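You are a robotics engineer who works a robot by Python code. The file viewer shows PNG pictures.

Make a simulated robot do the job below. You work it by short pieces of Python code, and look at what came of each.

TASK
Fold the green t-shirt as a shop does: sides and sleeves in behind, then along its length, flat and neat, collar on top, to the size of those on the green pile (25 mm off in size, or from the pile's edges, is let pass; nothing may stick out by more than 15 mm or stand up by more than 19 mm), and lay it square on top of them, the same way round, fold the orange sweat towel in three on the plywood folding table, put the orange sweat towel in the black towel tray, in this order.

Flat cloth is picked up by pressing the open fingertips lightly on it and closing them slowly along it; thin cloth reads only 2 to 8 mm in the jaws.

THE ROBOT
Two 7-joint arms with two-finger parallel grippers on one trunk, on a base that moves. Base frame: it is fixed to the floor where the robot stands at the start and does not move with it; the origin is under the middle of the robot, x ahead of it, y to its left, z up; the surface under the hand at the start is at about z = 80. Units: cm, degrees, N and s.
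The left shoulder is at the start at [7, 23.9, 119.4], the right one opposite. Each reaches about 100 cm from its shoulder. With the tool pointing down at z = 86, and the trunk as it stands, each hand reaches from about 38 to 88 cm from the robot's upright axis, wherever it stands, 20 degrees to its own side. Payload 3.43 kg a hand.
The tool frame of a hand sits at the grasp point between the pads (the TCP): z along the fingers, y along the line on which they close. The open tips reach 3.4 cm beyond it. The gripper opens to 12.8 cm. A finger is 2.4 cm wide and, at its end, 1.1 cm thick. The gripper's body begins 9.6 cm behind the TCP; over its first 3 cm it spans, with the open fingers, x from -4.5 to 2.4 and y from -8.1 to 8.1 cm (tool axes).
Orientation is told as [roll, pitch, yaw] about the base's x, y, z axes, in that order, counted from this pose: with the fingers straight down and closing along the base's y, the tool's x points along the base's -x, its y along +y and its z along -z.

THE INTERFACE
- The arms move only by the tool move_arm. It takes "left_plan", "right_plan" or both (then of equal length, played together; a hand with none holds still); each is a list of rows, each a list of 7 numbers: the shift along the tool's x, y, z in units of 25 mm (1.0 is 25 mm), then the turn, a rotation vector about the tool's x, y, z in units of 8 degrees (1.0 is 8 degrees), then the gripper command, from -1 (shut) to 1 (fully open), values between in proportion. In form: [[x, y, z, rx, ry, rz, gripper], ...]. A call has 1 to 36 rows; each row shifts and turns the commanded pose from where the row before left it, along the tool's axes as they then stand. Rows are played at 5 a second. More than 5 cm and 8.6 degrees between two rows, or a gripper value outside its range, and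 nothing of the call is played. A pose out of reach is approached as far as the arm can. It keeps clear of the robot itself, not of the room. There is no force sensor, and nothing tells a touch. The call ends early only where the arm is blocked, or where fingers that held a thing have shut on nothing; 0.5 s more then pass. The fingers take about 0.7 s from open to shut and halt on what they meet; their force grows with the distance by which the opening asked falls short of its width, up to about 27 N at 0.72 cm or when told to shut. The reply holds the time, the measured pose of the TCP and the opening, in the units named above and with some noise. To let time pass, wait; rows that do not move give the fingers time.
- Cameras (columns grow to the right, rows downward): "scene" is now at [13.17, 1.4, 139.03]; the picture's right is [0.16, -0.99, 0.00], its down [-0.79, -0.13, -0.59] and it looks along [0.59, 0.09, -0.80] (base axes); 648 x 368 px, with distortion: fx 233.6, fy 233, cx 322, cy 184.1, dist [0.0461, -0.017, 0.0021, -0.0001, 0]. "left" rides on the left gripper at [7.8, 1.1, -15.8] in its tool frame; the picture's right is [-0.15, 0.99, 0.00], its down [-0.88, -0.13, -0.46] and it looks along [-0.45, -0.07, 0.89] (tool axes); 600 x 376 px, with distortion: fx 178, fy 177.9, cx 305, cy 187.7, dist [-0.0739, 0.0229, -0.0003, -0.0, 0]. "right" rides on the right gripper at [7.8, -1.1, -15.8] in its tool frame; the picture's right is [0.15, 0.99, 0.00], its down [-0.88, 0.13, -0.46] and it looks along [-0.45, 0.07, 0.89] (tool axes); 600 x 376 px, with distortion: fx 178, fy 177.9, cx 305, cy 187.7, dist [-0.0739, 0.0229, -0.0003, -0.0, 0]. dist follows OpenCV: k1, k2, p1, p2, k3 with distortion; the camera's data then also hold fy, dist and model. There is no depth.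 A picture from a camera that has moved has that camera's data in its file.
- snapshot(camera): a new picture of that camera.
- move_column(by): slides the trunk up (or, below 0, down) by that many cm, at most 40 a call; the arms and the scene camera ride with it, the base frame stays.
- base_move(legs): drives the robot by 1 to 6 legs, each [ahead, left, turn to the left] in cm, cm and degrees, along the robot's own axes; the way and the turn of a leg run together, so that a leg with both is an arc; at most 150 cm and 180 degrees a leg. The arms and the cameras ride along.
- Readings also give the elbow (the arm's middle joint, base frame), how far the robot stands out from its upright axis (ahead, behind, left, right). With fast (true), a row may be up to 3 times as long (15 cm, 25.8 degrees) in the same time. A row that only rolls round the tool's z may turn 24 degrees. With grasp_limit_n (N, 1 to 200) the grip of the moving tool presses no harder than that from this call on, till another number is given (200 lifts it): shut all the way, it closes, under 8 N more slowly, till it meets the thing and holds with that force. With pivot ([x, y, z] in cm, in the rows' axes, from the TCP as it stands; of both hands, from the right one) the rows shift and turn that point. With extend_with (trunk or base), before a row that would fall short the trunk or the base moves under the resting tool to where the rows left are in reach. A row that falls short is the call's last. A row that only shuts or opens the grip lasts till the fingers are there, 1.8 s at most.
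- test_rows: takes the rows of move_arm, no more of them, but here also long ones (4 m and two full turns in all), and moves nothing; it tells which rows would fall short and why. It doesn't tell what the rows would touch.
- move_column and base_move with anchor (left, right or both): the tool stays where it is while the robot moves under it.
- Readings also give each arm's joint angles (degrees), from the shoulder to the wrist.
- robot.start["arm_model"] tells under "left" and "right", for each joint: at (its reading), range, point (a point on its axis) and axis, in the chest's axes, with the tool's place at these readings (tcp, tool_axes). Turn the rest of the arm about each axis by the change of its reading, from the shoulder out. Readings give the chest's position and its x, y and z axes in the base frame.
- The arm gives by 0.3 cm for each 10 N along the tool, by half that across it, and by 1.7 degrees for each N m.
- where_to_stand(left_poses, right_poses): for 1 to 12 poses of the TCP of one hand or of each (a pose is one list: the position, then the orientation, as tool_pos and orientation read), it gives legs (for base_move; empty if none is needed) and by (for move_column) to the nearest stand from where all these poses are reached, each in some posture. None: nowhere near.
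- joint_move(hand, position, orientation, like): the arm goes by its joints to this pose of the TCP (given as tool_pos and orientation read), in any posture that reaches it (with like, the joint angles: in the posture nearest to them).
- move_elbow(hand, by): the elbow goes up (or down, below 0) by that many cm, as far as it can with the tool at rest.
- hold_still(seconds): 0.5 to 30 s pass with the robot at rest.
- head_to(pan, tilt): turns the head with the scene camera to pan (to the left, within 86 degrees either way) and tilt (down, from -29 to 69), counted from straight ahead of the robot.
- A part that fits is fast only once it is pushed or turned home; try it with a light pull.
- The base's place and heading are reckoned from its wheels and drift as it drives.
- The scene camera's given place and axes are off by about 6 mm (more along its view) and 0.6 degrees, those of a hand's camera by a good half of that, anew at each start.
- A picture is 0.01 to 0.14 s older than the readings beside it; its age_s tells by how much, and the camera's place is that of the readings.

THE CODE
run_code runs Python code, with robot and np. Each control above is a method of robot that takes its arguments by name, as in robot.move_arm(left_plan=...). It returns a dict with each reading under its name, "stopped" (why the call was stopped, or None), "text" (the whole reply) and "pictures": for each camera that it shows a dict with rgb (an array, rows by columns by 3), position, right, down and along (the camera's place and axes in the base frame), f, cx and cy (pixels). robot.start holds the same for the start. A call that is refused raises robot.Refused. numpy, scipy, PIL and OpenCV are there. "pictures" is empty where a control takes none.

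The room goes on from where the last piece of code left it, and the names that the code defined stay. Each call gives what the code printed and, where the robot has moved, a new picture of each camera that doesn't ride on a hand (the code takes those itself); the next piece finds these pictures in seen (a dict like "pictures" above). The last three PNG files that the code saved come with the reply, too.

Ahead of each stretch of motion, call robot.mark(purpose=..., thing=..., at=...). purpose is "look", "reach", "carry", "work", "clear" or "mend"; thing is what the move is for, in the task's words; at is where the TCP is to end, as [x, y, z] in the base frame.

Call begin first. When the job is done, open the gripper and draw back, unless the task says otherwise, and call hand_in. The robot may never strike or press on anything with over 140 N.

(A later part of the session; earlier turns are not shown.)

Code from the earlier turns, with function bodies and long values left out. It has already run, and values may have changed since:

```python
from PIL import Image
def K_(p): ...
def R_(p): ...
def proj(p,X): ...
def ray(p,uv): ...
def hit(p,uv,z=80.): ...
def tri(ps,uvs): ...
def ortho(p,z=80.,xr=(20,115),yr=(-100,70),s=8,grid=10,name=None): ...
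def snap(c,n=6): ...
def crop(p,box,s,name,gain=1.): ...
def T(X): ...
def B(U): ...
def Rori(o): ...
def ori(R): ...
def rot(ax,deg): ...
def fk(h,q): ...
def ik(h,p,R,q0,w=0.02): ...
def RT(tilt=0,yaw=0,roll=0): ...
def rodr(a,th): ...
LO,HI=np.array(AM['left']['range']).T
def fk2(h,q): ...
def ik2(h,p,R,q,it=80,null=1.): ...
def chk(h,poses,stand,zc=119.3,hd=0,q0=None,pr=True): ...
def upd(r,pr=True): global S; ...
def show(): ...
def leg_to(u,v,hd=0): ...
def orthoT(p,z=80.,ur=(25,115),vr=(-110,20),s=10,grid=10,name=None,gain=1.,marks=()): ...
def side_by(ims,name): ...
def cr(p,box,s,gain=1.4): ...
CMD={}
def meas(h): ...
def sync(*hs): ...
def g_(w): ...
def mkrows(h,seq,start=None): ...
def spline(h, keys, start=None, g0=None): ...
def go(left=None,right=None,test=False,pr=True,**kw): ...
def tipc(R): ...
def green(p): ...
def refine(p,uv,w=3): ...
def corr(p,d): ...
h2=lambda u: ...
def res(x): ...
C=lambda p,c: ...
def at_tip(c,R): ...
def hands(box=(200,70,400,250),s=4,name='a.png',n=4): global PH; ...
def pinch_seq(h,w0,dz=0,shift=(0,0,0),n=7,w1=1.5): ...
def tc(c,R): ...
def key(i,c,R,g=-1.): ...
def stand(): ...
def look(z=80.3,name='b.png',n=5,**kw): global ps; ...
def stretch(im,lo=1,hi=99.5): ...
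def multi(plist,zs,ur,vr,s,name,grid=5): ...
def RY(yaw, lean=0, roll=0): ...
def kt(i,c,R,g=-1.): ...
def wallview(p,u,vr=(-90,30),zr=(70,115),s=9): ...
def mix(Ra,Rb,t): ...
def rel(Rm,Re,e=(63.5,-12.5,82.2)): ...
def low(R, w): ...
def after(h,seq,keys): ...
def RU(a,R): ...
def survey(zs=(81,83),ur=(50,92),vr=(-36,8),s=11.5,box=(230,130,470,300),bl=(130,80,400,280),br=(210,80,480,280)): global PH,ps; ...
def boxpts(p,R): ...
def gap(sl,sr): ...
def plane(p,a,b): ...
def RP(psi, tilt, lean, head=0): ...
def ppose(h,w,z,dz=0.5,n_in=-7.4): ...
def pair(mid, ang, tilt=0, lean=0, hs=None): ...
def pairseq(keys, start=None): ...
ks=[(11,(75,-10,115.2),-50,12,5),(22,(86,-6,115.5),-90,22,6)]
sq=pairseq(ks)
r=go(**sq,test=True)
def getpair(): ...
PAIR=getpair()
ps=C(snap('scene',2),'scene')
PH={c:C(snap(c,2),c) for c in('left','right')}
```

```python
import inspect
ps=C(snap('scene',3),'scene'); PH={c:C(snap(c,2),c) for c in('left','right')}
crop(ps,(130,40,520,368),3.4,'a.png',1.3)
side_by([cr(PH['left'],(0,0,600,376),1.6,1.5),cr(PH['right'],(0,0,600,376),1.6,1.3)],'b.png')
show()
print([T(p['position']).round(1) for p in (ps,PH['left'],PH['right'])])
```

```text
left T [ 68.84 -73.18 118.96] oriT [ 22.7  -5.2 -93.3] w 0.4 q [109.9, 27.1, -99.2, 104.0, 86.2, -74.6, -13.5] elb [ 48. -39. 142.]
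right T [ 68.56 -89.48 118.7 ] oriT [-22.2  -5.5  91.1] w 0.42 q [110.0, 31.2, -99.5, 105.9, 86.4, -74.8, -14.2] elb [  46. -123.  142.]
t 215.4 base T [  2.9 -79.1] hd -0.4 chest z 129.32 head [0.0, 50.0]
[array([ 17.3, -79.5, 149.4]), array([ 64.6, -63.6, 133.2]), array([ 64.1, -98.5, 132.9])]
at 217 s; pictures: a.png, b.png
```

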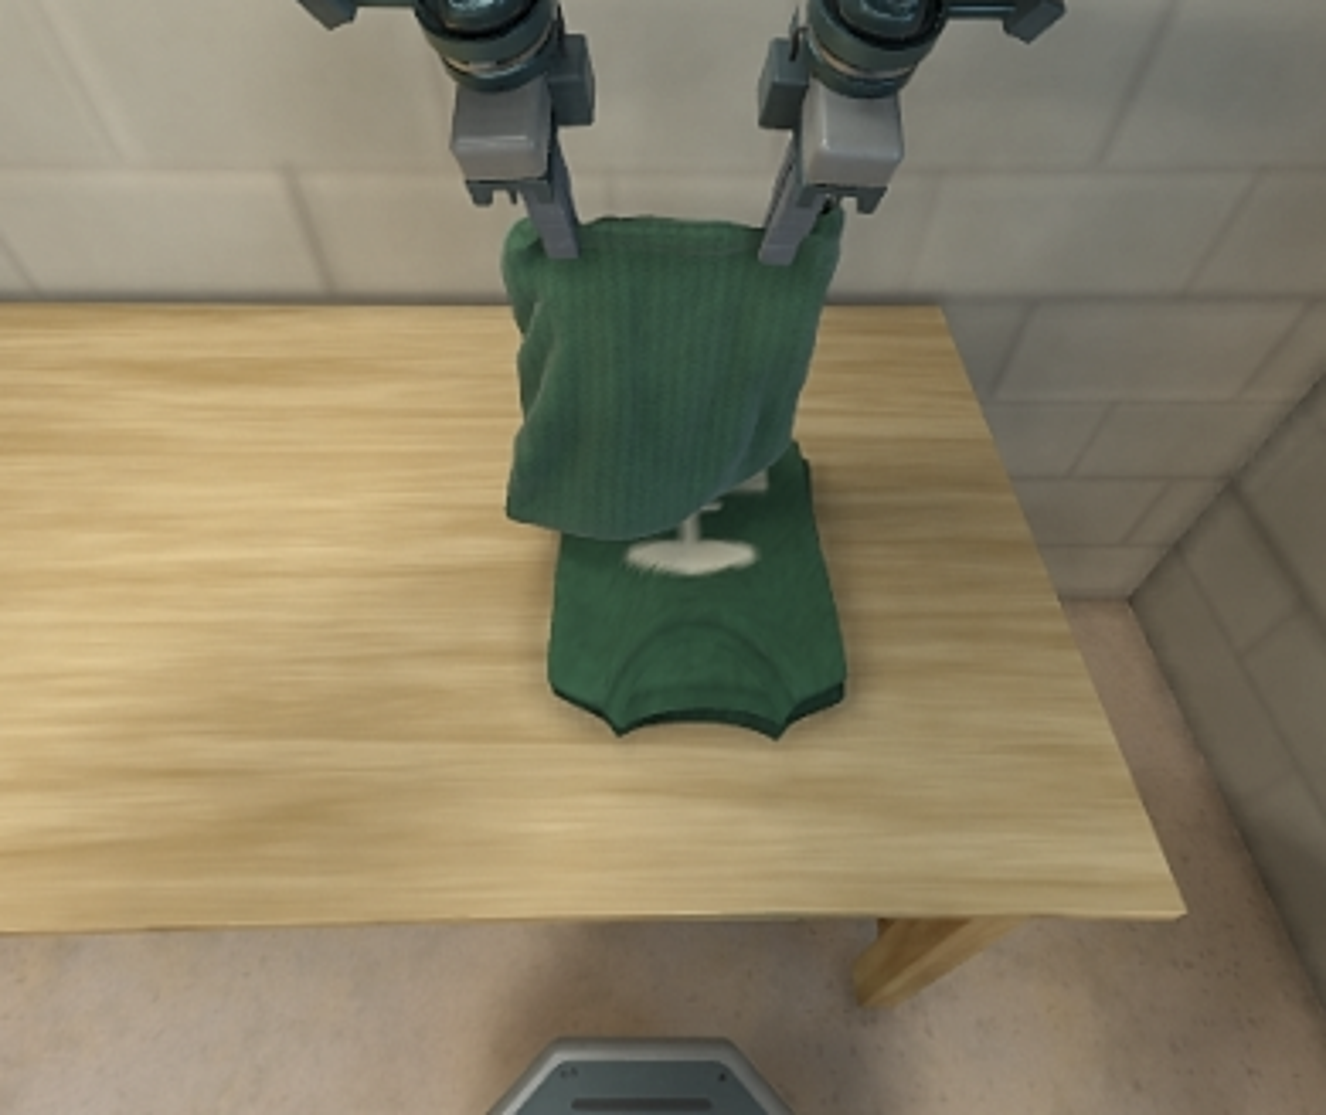

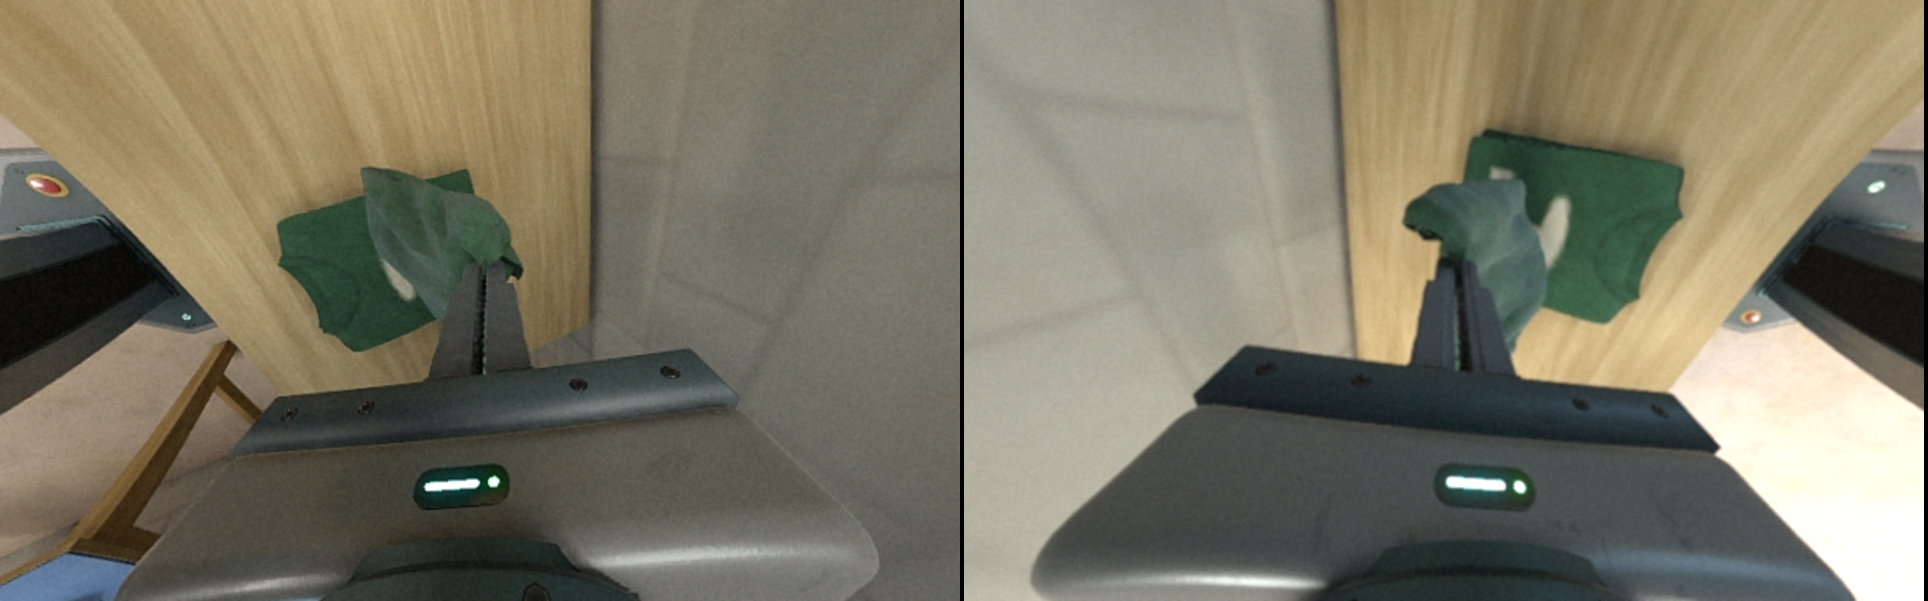

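```python
multi([ps,PH['left'],PH['right']],(83,),(40,92),(-106,-62),14,'a.png')
K1=[(6,(86.5,-83.4,113.5),-90,16,6),(9,(83.0,-83.4,109.8),-90,18,6),(12,(75.5,-83.4,105.0),-90,26,6),(15,(69,-83.4,99.8),-90,35,6),(18,(63,-83.4,94.3),-90,45,6),(23,(57.0,-83.4,88.0),-90,58,6)]
sq=pairseq(K1)
r=go(**sq,test=True)
```

```text
left_plan 23 max step 3.8 cm 3.5 deg
right_plan 23 max step 3.9 cm 3.5 deg
every row is in reach
at 217 s; pictures: scene, a.png
```

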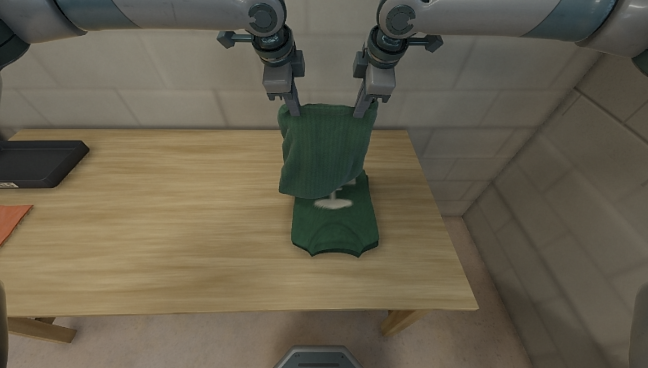

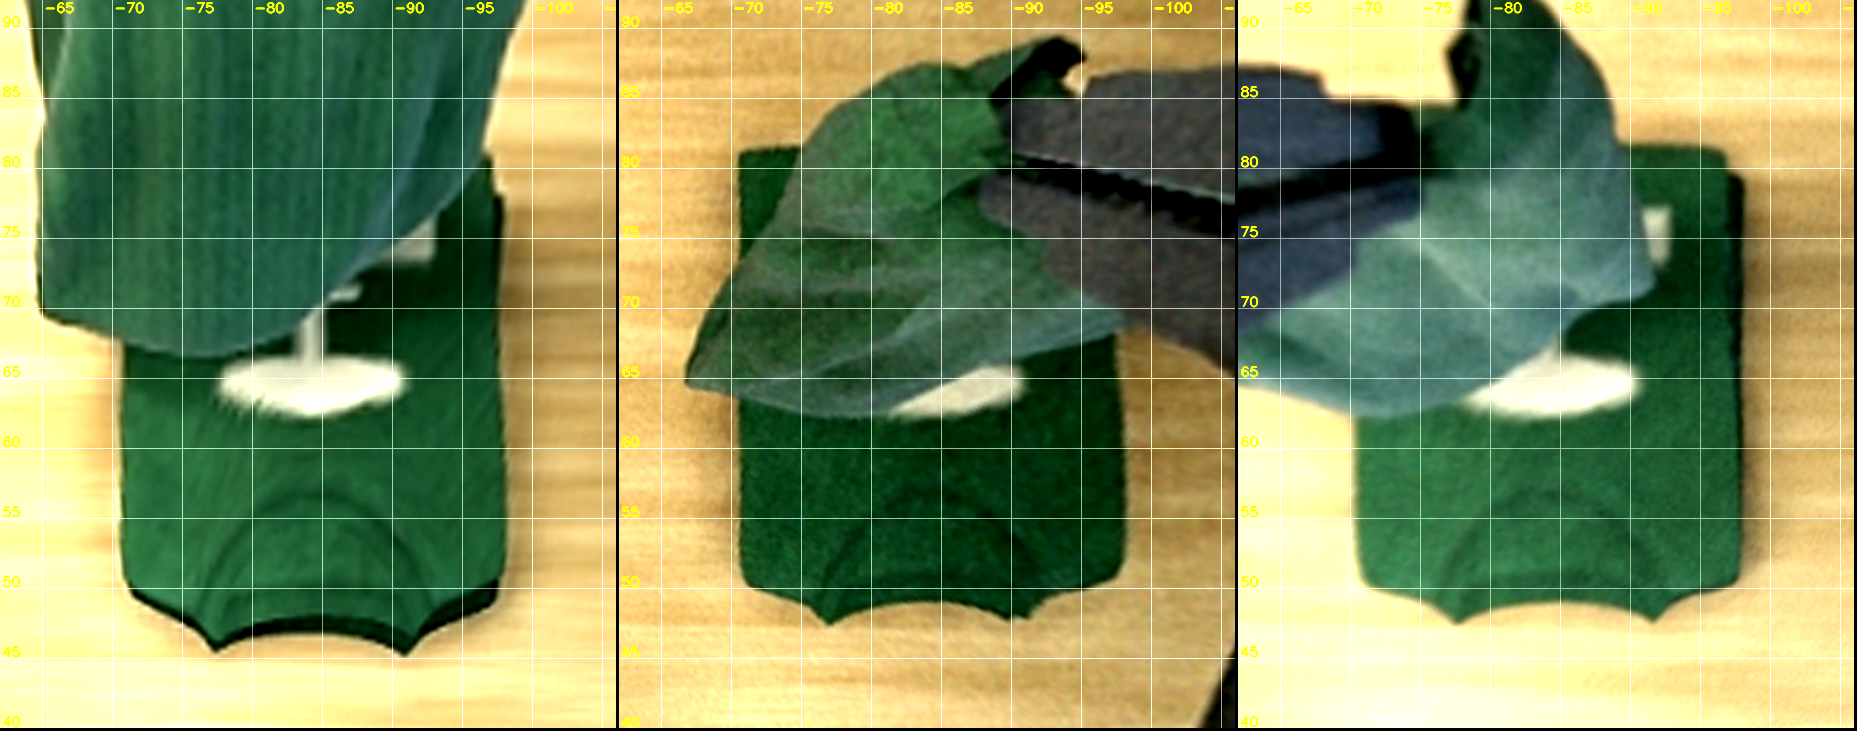

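```python
K1=[(8,(88,-84.3,113.3),-90,16,6),(11,(84.5,-84.3,109.6),-90,18,6),(14,(77,-84.2,105.0),-90,26,6),(17,(70,-84.0,99.8),-90,35,6),(20,(63.5,-83.7,94.0),-90,45,6),(25,(57.0,-83.4,87.6),-90,60,6)]
sq=pairseq(K1)
r=go(**sq,test=True)
if 'every row is in reach' in r['text']:
    robot.mark(purpose='carry',thing='green t-shirt (folded) onto the green pile',at=B([57,-83.4,87.6]).tolist())
    r=go(**sq); PAIR=(np.array(K1[-1][1],float),)+K1[-1][2:]
    survey(zs=(84,),ur=(40,92),vr=(-106,-62),s=14,box=(250,130,430,290),bl=(130,40,470,280),br=(130,40,470,280))
```

```text
left_plan 25 max step 3.3 cm 3.8 deg
right_plan 25 max step 3.3 cm 3.8 deg
every row is in reach
left T [ 54.04 -75.22  89.24] oriT [ 60.1  -3.  -95.1] w 0.4 q [71.9, 16.3, -127.7, 127.6, -3.9, -103.0, 35.1] elb [ 49. -46. 114.]
right T [ 54.   -91.51  89.32] oriT [-60.   -3.   95.2] w 0.42 q [67.0, 32.2, -123.3, 132.5, -13.9, -95.4, 25.5] elb [  44. -124.  113.]
t 223.0 base T [  2.9 -79.1] hd -0.4 chest z 129.28 head [0.0, 50.0]
left meas-cmd [-0.03  0.02 -0.05]
right meas-cmd [-0.07  0.05  0.03]
[array([ 17.2, -79.5, 149.4]), array([ 41.9, -65.8,  97.9]), array([  42. , -100.7,   97.9])]
at 227 s; pictures: scene, a.png, b.png, c.png
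```

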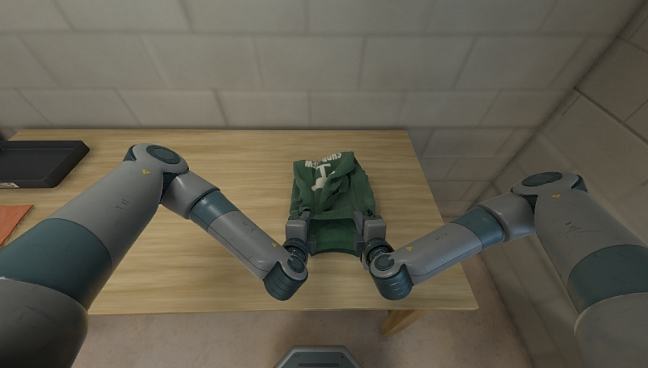

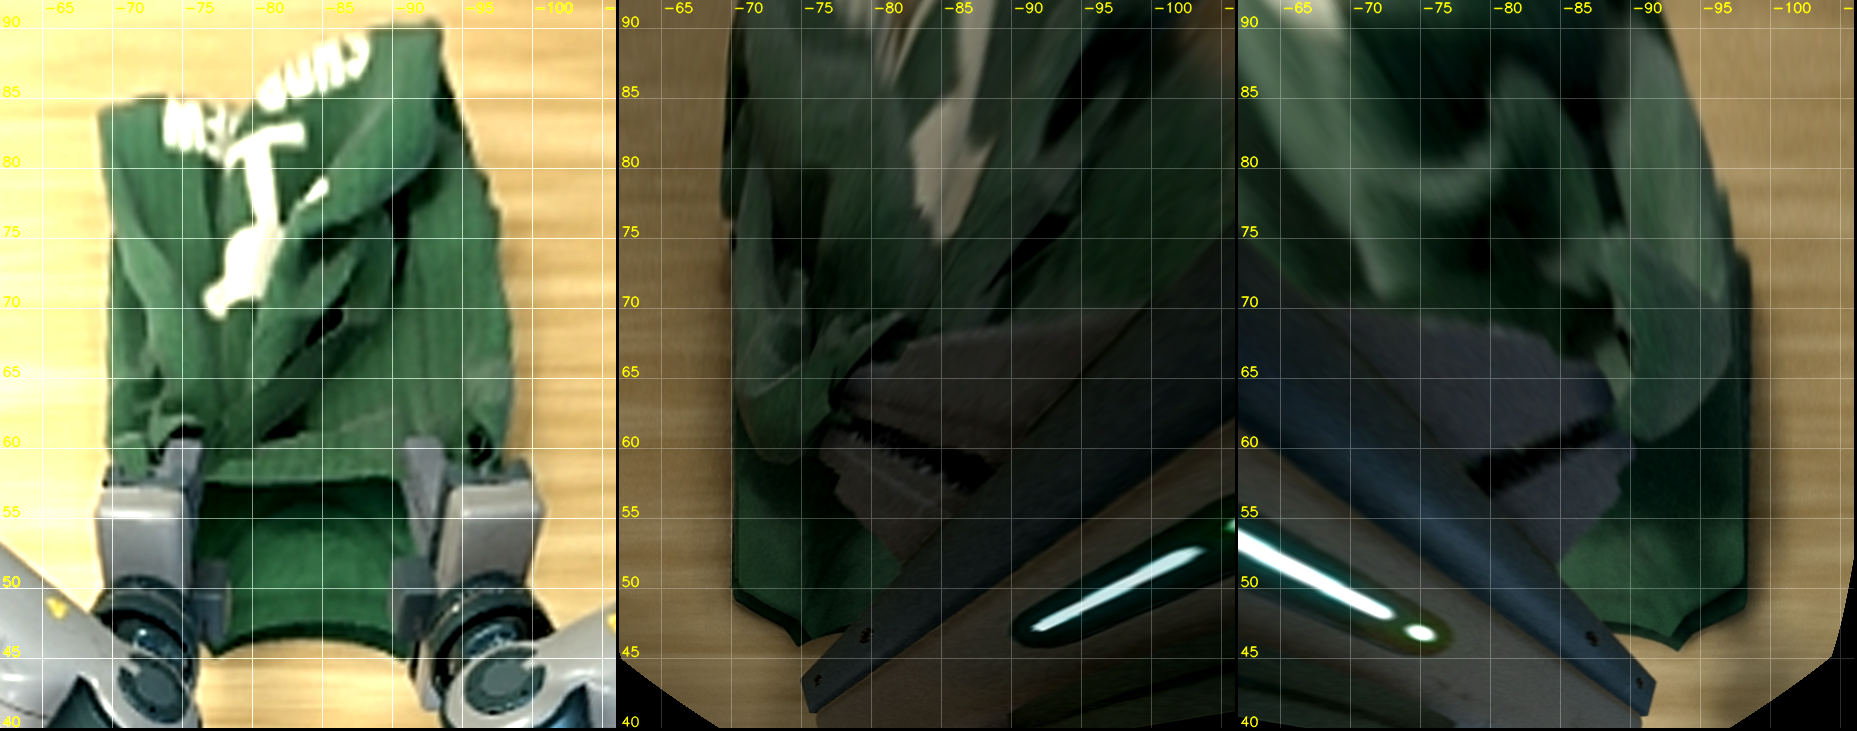

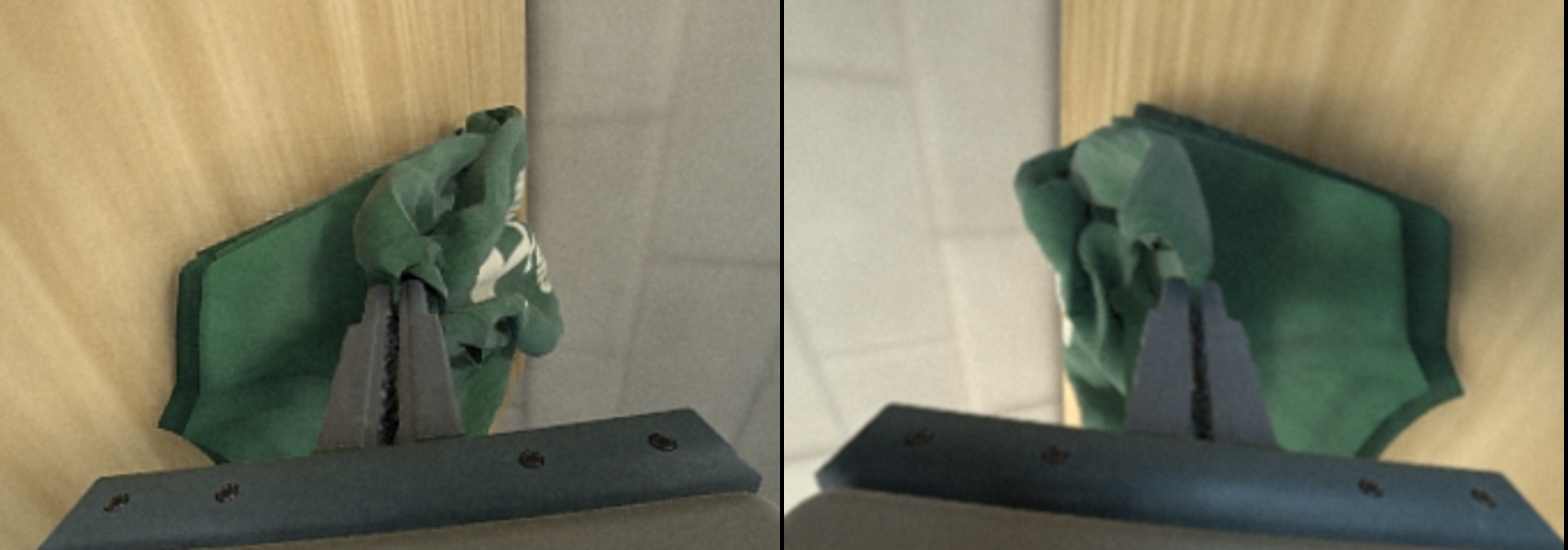

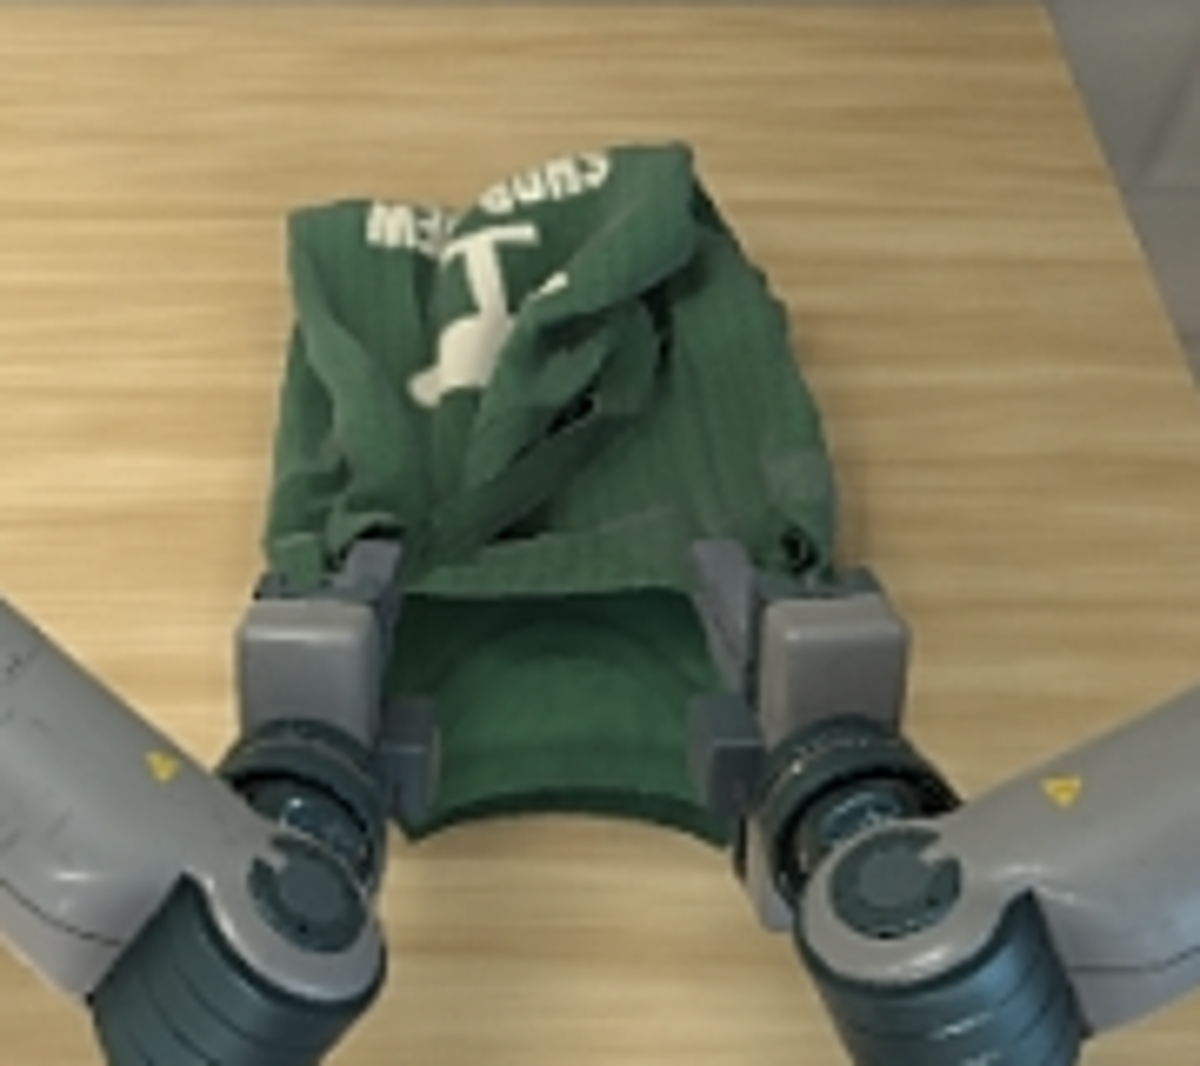

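```python
PH={c:C(snap(c,6),c) for c in('left','right')}; ps=C(snap('scene',8),'scene')
Image.fromarray(np.rot90(np.array(cr(PH['left'],(260,70,400,240),7,1.9)),1)).save('a.png')
Image.fromarray(np.rot90(np.array(cr(PH['right'],(215,70,355,240),7,1.7)),-1)).save('b.png')
crop(ps,(280,140,390,235),11,'c.png',1.7)
show()
```

```text
left T [ 54.04 -75.22  89.24] oriT [ 60.1  -3.  -95.1] w 0.4 q [71.9, 16.3, -127.7, 127.6, -3.9, -103.0, 35.1] elb [ 49. -46. 114.]
right T [ 54.   -91.51  89.32] oriT [-60.   -3.   95.2] w 0.42 q [67.0, 32.2, -123.3, 132.5, -13.9, -95.4, 25.5] elb [  44. -124.  113.]
t 223.0 base T [  2.9 -79.1] hd -0.4 chest z 129.28 head [0.0, 50.0]
at 230 s; pictures: a.png, b.png, c.png
```

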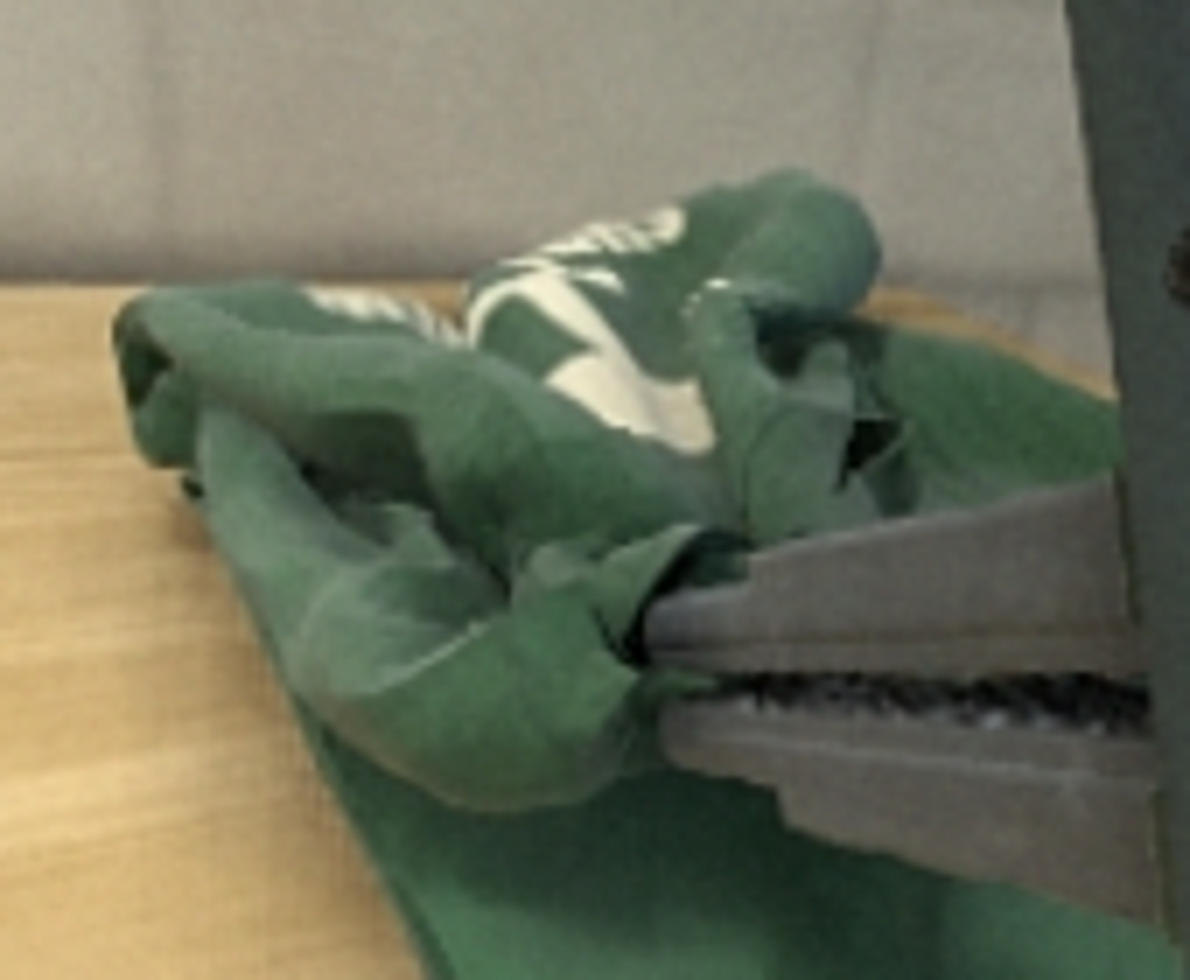

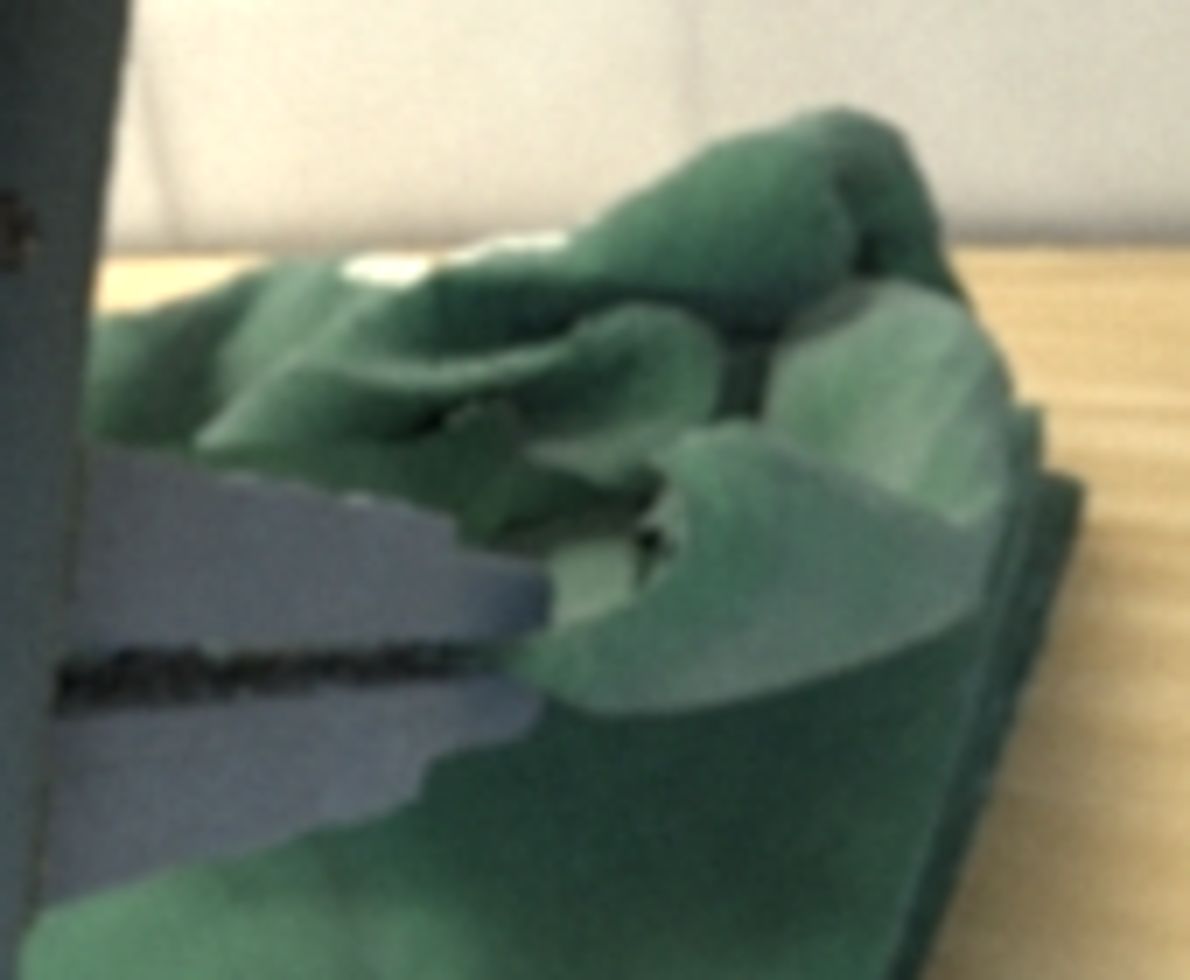

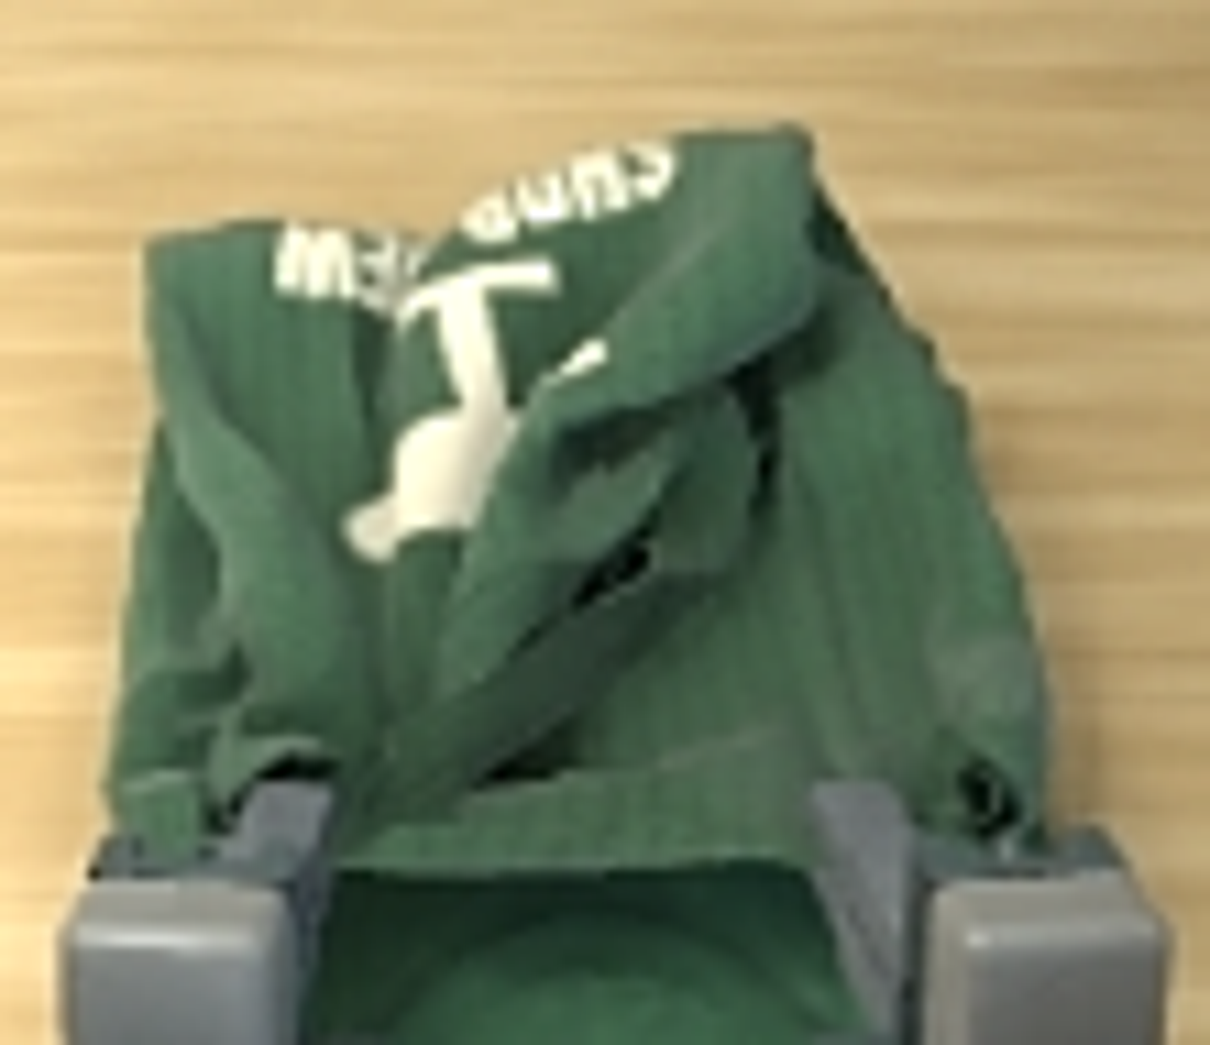

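```python
fl=lambda X,Y:(260+(979-Y+.5)/7-.5,70+(X+.5)/7-.5)
fr=lambda X,Y:(215+(Y+.5)/7-.5,70+(1189-X+.5)/7-.5)
fs=lambda X,Y:(280+(X+.5)/11-.5,140+(Y+.5)/11-.5)
```

```text
at 230 s; pictures: none, as the robot has not moved
```

```python
def t3(s=None,l=None,r=None,name=''):
    P=[];U=[]
    for p,f,x in((ps,fs,s),(PH['left'],fl,l),(PH['right'],fr,r)):
        if x is not None: P.append(p);U.append(np.array(f(*x)))
    X,e=tri(P,U); print(name,T(X).round(1),[v.tolist() for v in e]); return T(X)
t3((800,128),(800,172),(845,108),'R fold top')
t3((150,240),(125,300),None,'L fold top')
t3((655,555),(895,425),(490,402),'R collar pt')
t3((655,555),(895,425),None,'R collar pt')
t3((735,385),(830,345),(660,305),'R shoulder')
t3((365,525),(640,430),None,'print left')
t3((550,385),(695,300),None,'ridge')
t3((700,570),None,(530,460),'sh near')
t3((440,690),(755,480),(205,440),'front neck')
t3((320,745),(690,530),None,'L collar')
```

```text
R fold top [ 80.9 -91.2  92. ] [[-0.8, 1.0], [0.7, -0.5], [-1.0, -2.1]]
L fold top [ 80.8 -69.6  87.2] [[-0.1, -0.0], [-0.1, 0.2]]
R collar pt [ 66.6 -86.2  87.8] [[-0.2, -0.3], [0.0, 0.4], [0.5, 0.1]]
R collar pt [ 66.6 -86.2  87.8] [[-0.1, -0.2], [-0.3, 0.3]]
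R shoulder [ 73.  -88.5  88.3] [[-1.8, 0.4], [1.2, 1.2], [0.5, -2.4]]
print left [ 66.3 -77.8  88.7] [[1.4, 1.5], [2.6, -3.5]]
ridge [ 72.2 -83.   89.5] [[-0.3, -0.3], [-0.5, 0.6]]
sh near [ 66.4 -87.5  86.8] [[-0.5, 0.7], [-1.2, -1.4]]
front neck [ 62.6 -79.8  87.8] [[0.5, -3.0], [-3.4, 2.2], [1.7, 3.2]]
L collar [ 58.9 -76.   89. ] [[-0.7, -0.8], [-1.6, 2.1]]
at 230 s; pictures: none, as the robot has not moved
```

```python
print(LO,HI)
def open_lower(h,seq,w1,n,w0=0.4):
    p,R=seq[-1][:2]; y=R[:,1]*np.sign(R[2,1]); return [(p+y*(w-w0)/2,R,g_(w)) for w in np.linspace(w0,w1,n+1)[1:]]
sq=pairseq([(4,(55.2,-83.7,85.2),-90,60,6)])
END=pair((56,-83.7,95.5),-90,3,10,hs=9.0)
for h in sq:
    sq[h]+=open_lower(h,sq[h],4.2,3); sq[h]+=[sq[h][-1]]
    p,R=sq[h][-1][:2]; c=p+3.4*R[:,2]
    R1=rot([0,-1,0],-4)@R; R2=mix(R,END[h][1],0.45)
    sq[h]+=after(h,sq[h],[key(4,c+[-5,0,0.4],R1,g_(4.2)),key(8,c+[-6,0,5.0],R2,g_(4.2)),(14,END[h][0],END[h][1],g_(2.0))])
    print(h,[(round(float((p+3.4*R[:,2])[2]-low(R,(g+1)*6.4)),1)) for p,R,g in sq[h]])
r=go(**sq,test=True)
```

```text
[ -66.  -23. -147.    2. -164. -115. -172.] [170. 147. 147. 144. 164. 115. 172.]
left [86.1, 85.4, 84.6, 84.2, 84.0, 84.0, 84.0, 84.0, 84.0, 84.1, 84.3, 84.5, 85.3, 86.8, 88.5, 89.9, 91.0, 92.2, 93.3, 94.2, 94.9, 95.2]
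right [86.1, 85.4, 84.6, 84.2, 84.0, 84.0, 84.0, 84.0, 84.0, 84.1, 84.3, 84.5, 85.3, 86.8, 88.5, 89.9, 91.0, 92.2, 93.3, 94.2, 94.9, 95.2]
left_plan 22 max step 1.9 cm 6.6 deg
right_plan 22 max step 1.9 cm 6.6 deg
right hand would fall short: row 15, 16 (row 15: joint 4 at its end (1 is at the shoulder); short by 1.0 cm and 3.0 degrees; another posture of the arm reaches the last pose; with extend_with the robot looks for a place from which the rows are in reach)
at 230 s; pictures: scene
```

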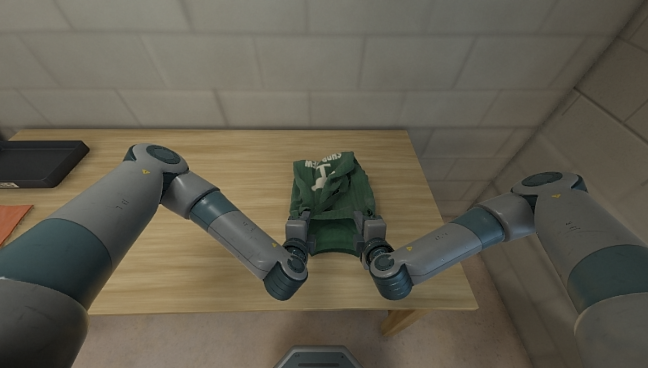

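```python
sq=pairseq([(4,(55.2,-83.7,85.2),-90,58,6)])
END=pair((57,-83.7,95.5),-90,0,10,hs=9.0)
for h in sq:
    sq[h]+=open_lower(h,sq[h],4.2,3); sq[h]+=[sq[h][-1]]
    p,R=sq[h][-1][:2]; c=p+3.4*R[:,2]
    R1=mix(R,END[h][1],0.2); R2=mix(R,END[h][1],0.62)
    sq[h]+=after(h,sq[h],[key(4,c+[-4.4,0,0.2],R1,g_(4.2)),key(8,c+[-4.6,0,4.8],R2,g_(4.2)),(14,END[h][0],END[h][1],g_(2.0))])
    print(h,[(round(float((p+3.4*R[:,2])[2]-low(R,(g+1)*6.4)),1)) for p,R,g in sq[h]])
r=go(**sq,test=True)
if 'every row is in reach' in r['text']:
    robot.mark(purpose='carry',thing='green t-shirt (folded) onto the green pile',at=B([53,-83.7,87]).tolist())
    r=go(**{h:s[:4] for h,s in sq.items()},pr=False) if False else None
    r=go(**sq)
    survey(zs=(84.5,),ur=(40,92),vr=(-106,-62),s=14,box=(270,130,410,270),bl=(130,40,470,280),br=(130,40,470,280))
```

```text
left [86.1, 85.4, 84.6, 84.2, 84.0, 84.0, 84.0, 84.0, 84.1, 84.2, 84.3, 84.6, 85.4, 87.0, 88.8, 90.2, 91.4, 92.5, 93.6, 94.4, 95.0, 95.3]
right [86.1, 85.4, 84.6, 84.2, 84.0, 84.0, 84.0, 84.0, 84.1, 84.2, 84.3, 84.6, 85.4, 87.0, 88.8, 90.2, 91.4, 92.5, 93.6, 94.4, 95.0, 95.3]
left_plan 22 max step 1.7 cm 6.9 deg
right_plan 22 max step 1.7 cm 6.9 deg
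every row is in reach
left T [ 56.98 -74.14  98.82] oriT [  0.   -9.9 -89.8] w 2.02 q [85.7, 29.5, -95.7, 111.4, 84.7, -74.2, -7.3] elb [ 49. -37. 126.]
right T [ 56.93 -93.21  98.82] oriT [  0.1 -10.1  90.2] w 1.95 q [92.4, 39.3, -104.9, 114.5, 88.8, -67.4, -15.9] elb [  45. -128.  130.]
t 235.2 base T [  2.9 -79.1] hd -0.4 chest z 129.37 head [0.0, 50.0]
left meas-cmd [-0.02 -0.03 -0.03]
right meas-cmd [-0.07  0.08 -0.03]
[array([ 17.3, -79.5, 149.5]), array([ 58.3, -63.7, 113. ]), array([  58.3, -103.4,  112.9])]
at 235 s; pictures: scene, a.png, b.png, c.png
```

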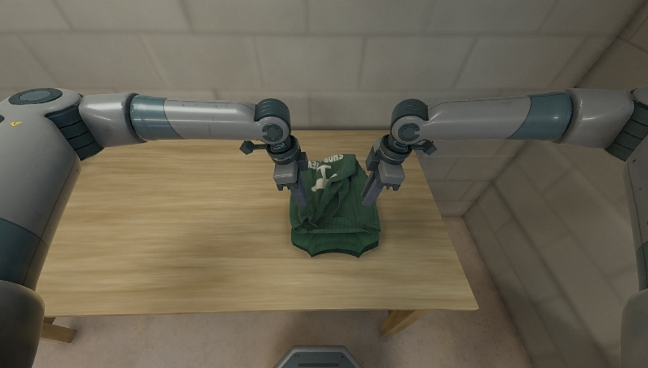

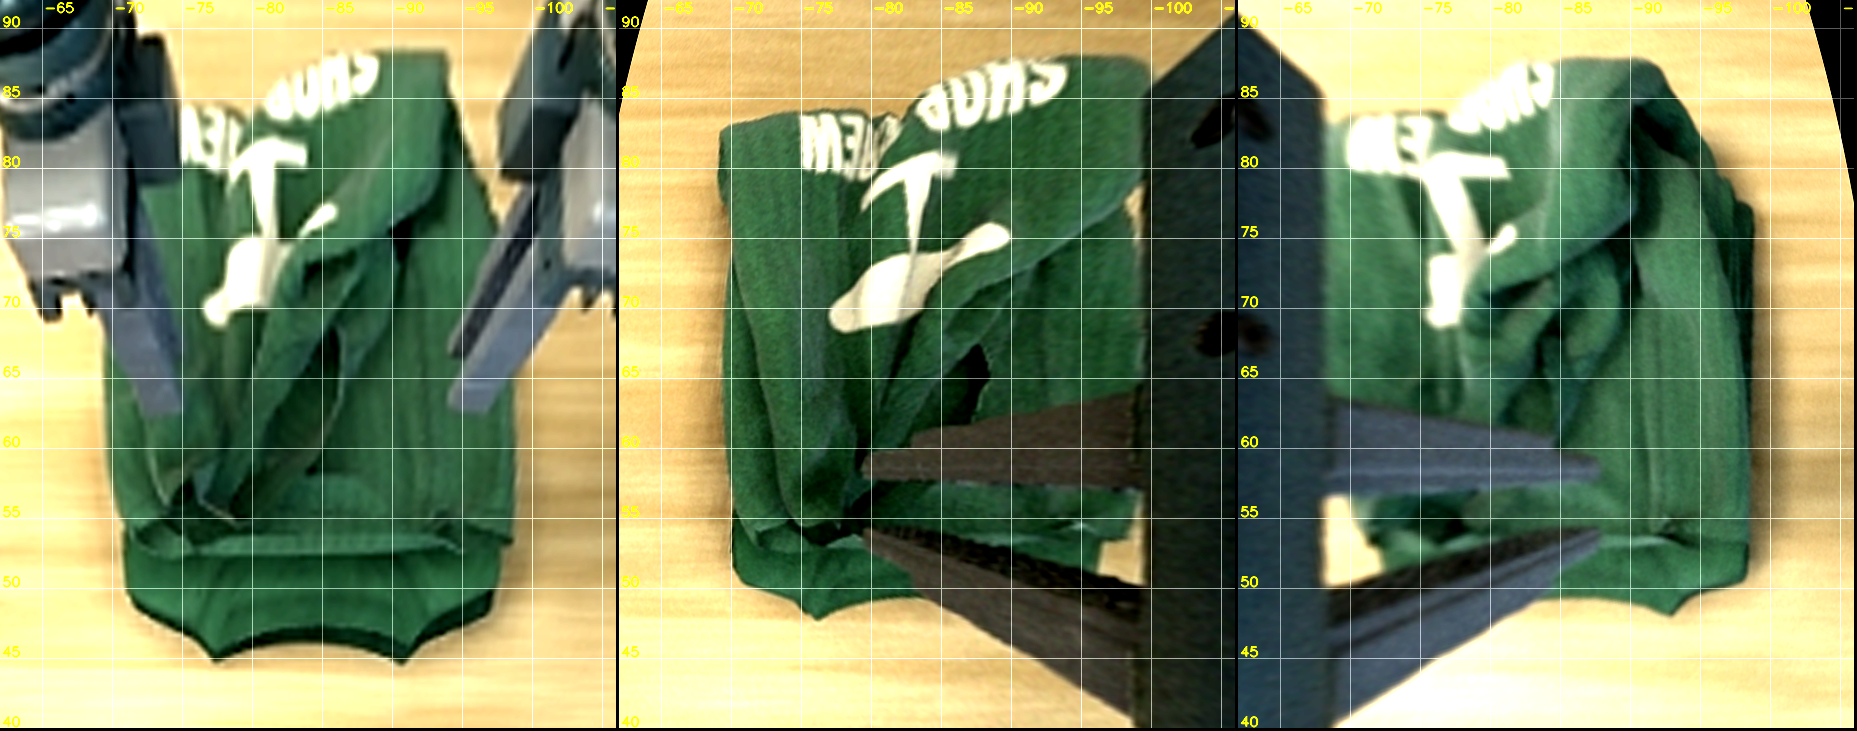

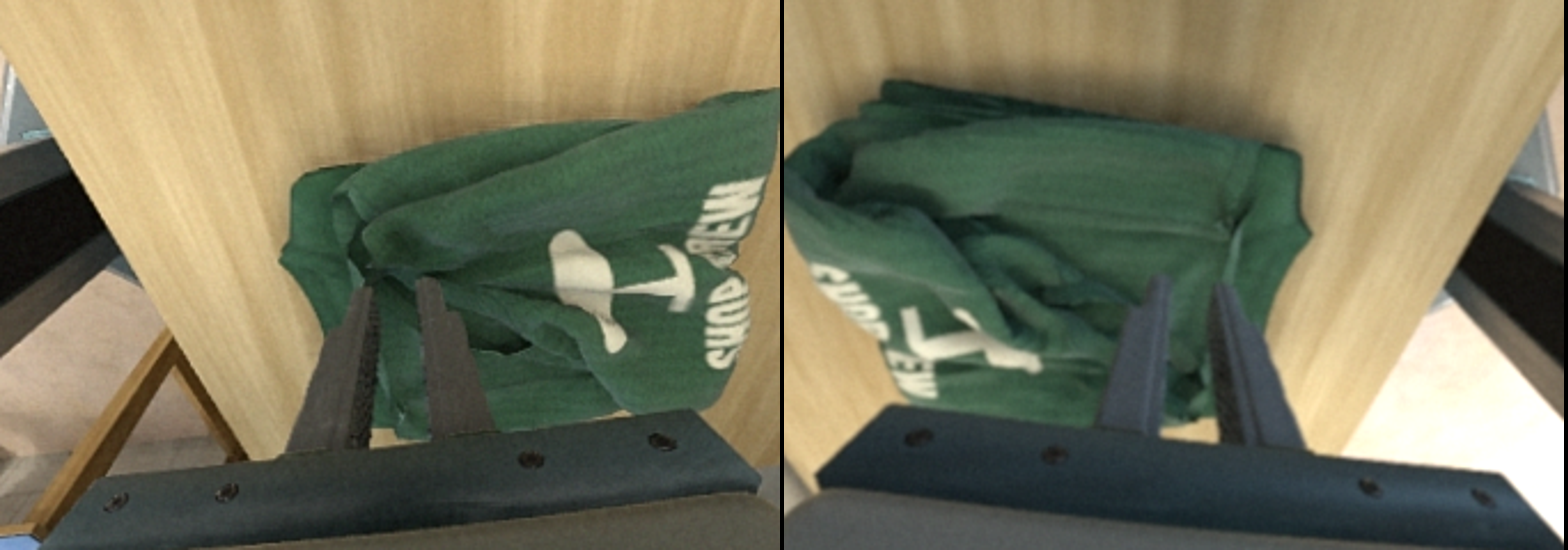

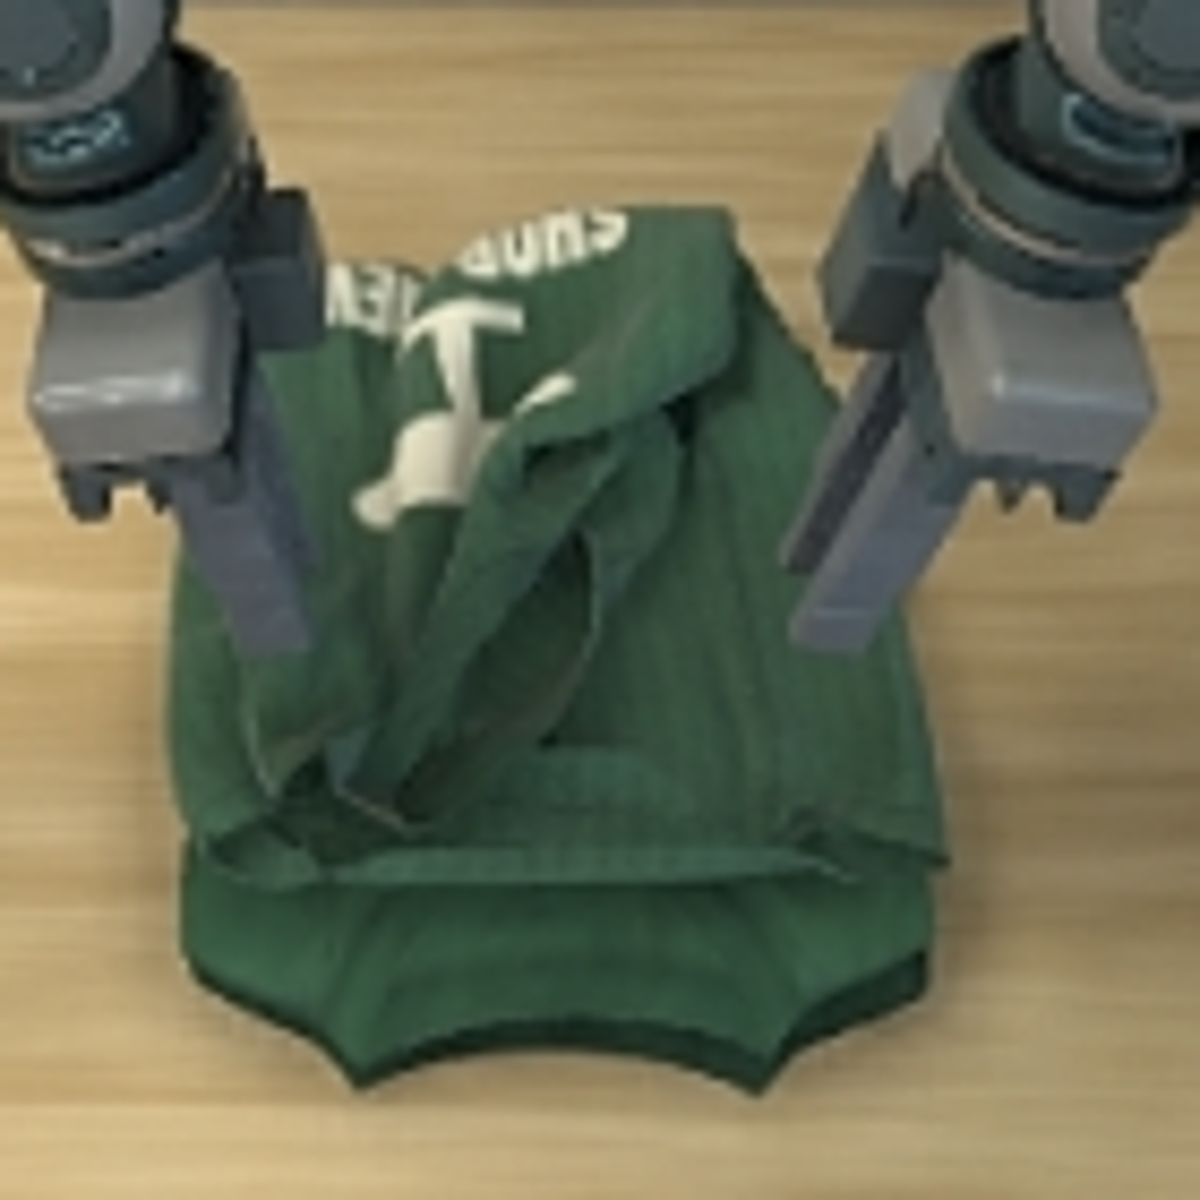

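```python
PH={c:C(snap(c,6),c) for c in('left','right')}; ps=C(snap('scene',6),'scene')
BL=(250,85,410,235); BR=(190,85,360,235); BS=(285,165,390,245); SL=7; SS=12
Image.fromarray(np.rot90(np.array(cr(PH['left'],BL,SL,2.2)),1)).save('a.png')
Image.fromarray(np.rot90(np.array(cr(PH['right'],BR,SL,2.0)),-1)).save('b.png')
crop(ps,BS,SS,'c.png',2.0)
fl=lambda X,Y:(BL[2]-(Y+.5)/SL-.5,BL[1]+(X+.5)/SL-.5)
fr=lambda X,Y:(BR[0]+(Y+.5)/SL-.5,BR[3]-(X+.5)/SL-.5)
fs=lambda X,Y:(BS[0]+(X+.5)/SS-.5,BS[1]+(Y+.5)/SS-.5)
```

```text
at 235 s; pictures: a.png, b.png, c.png
```

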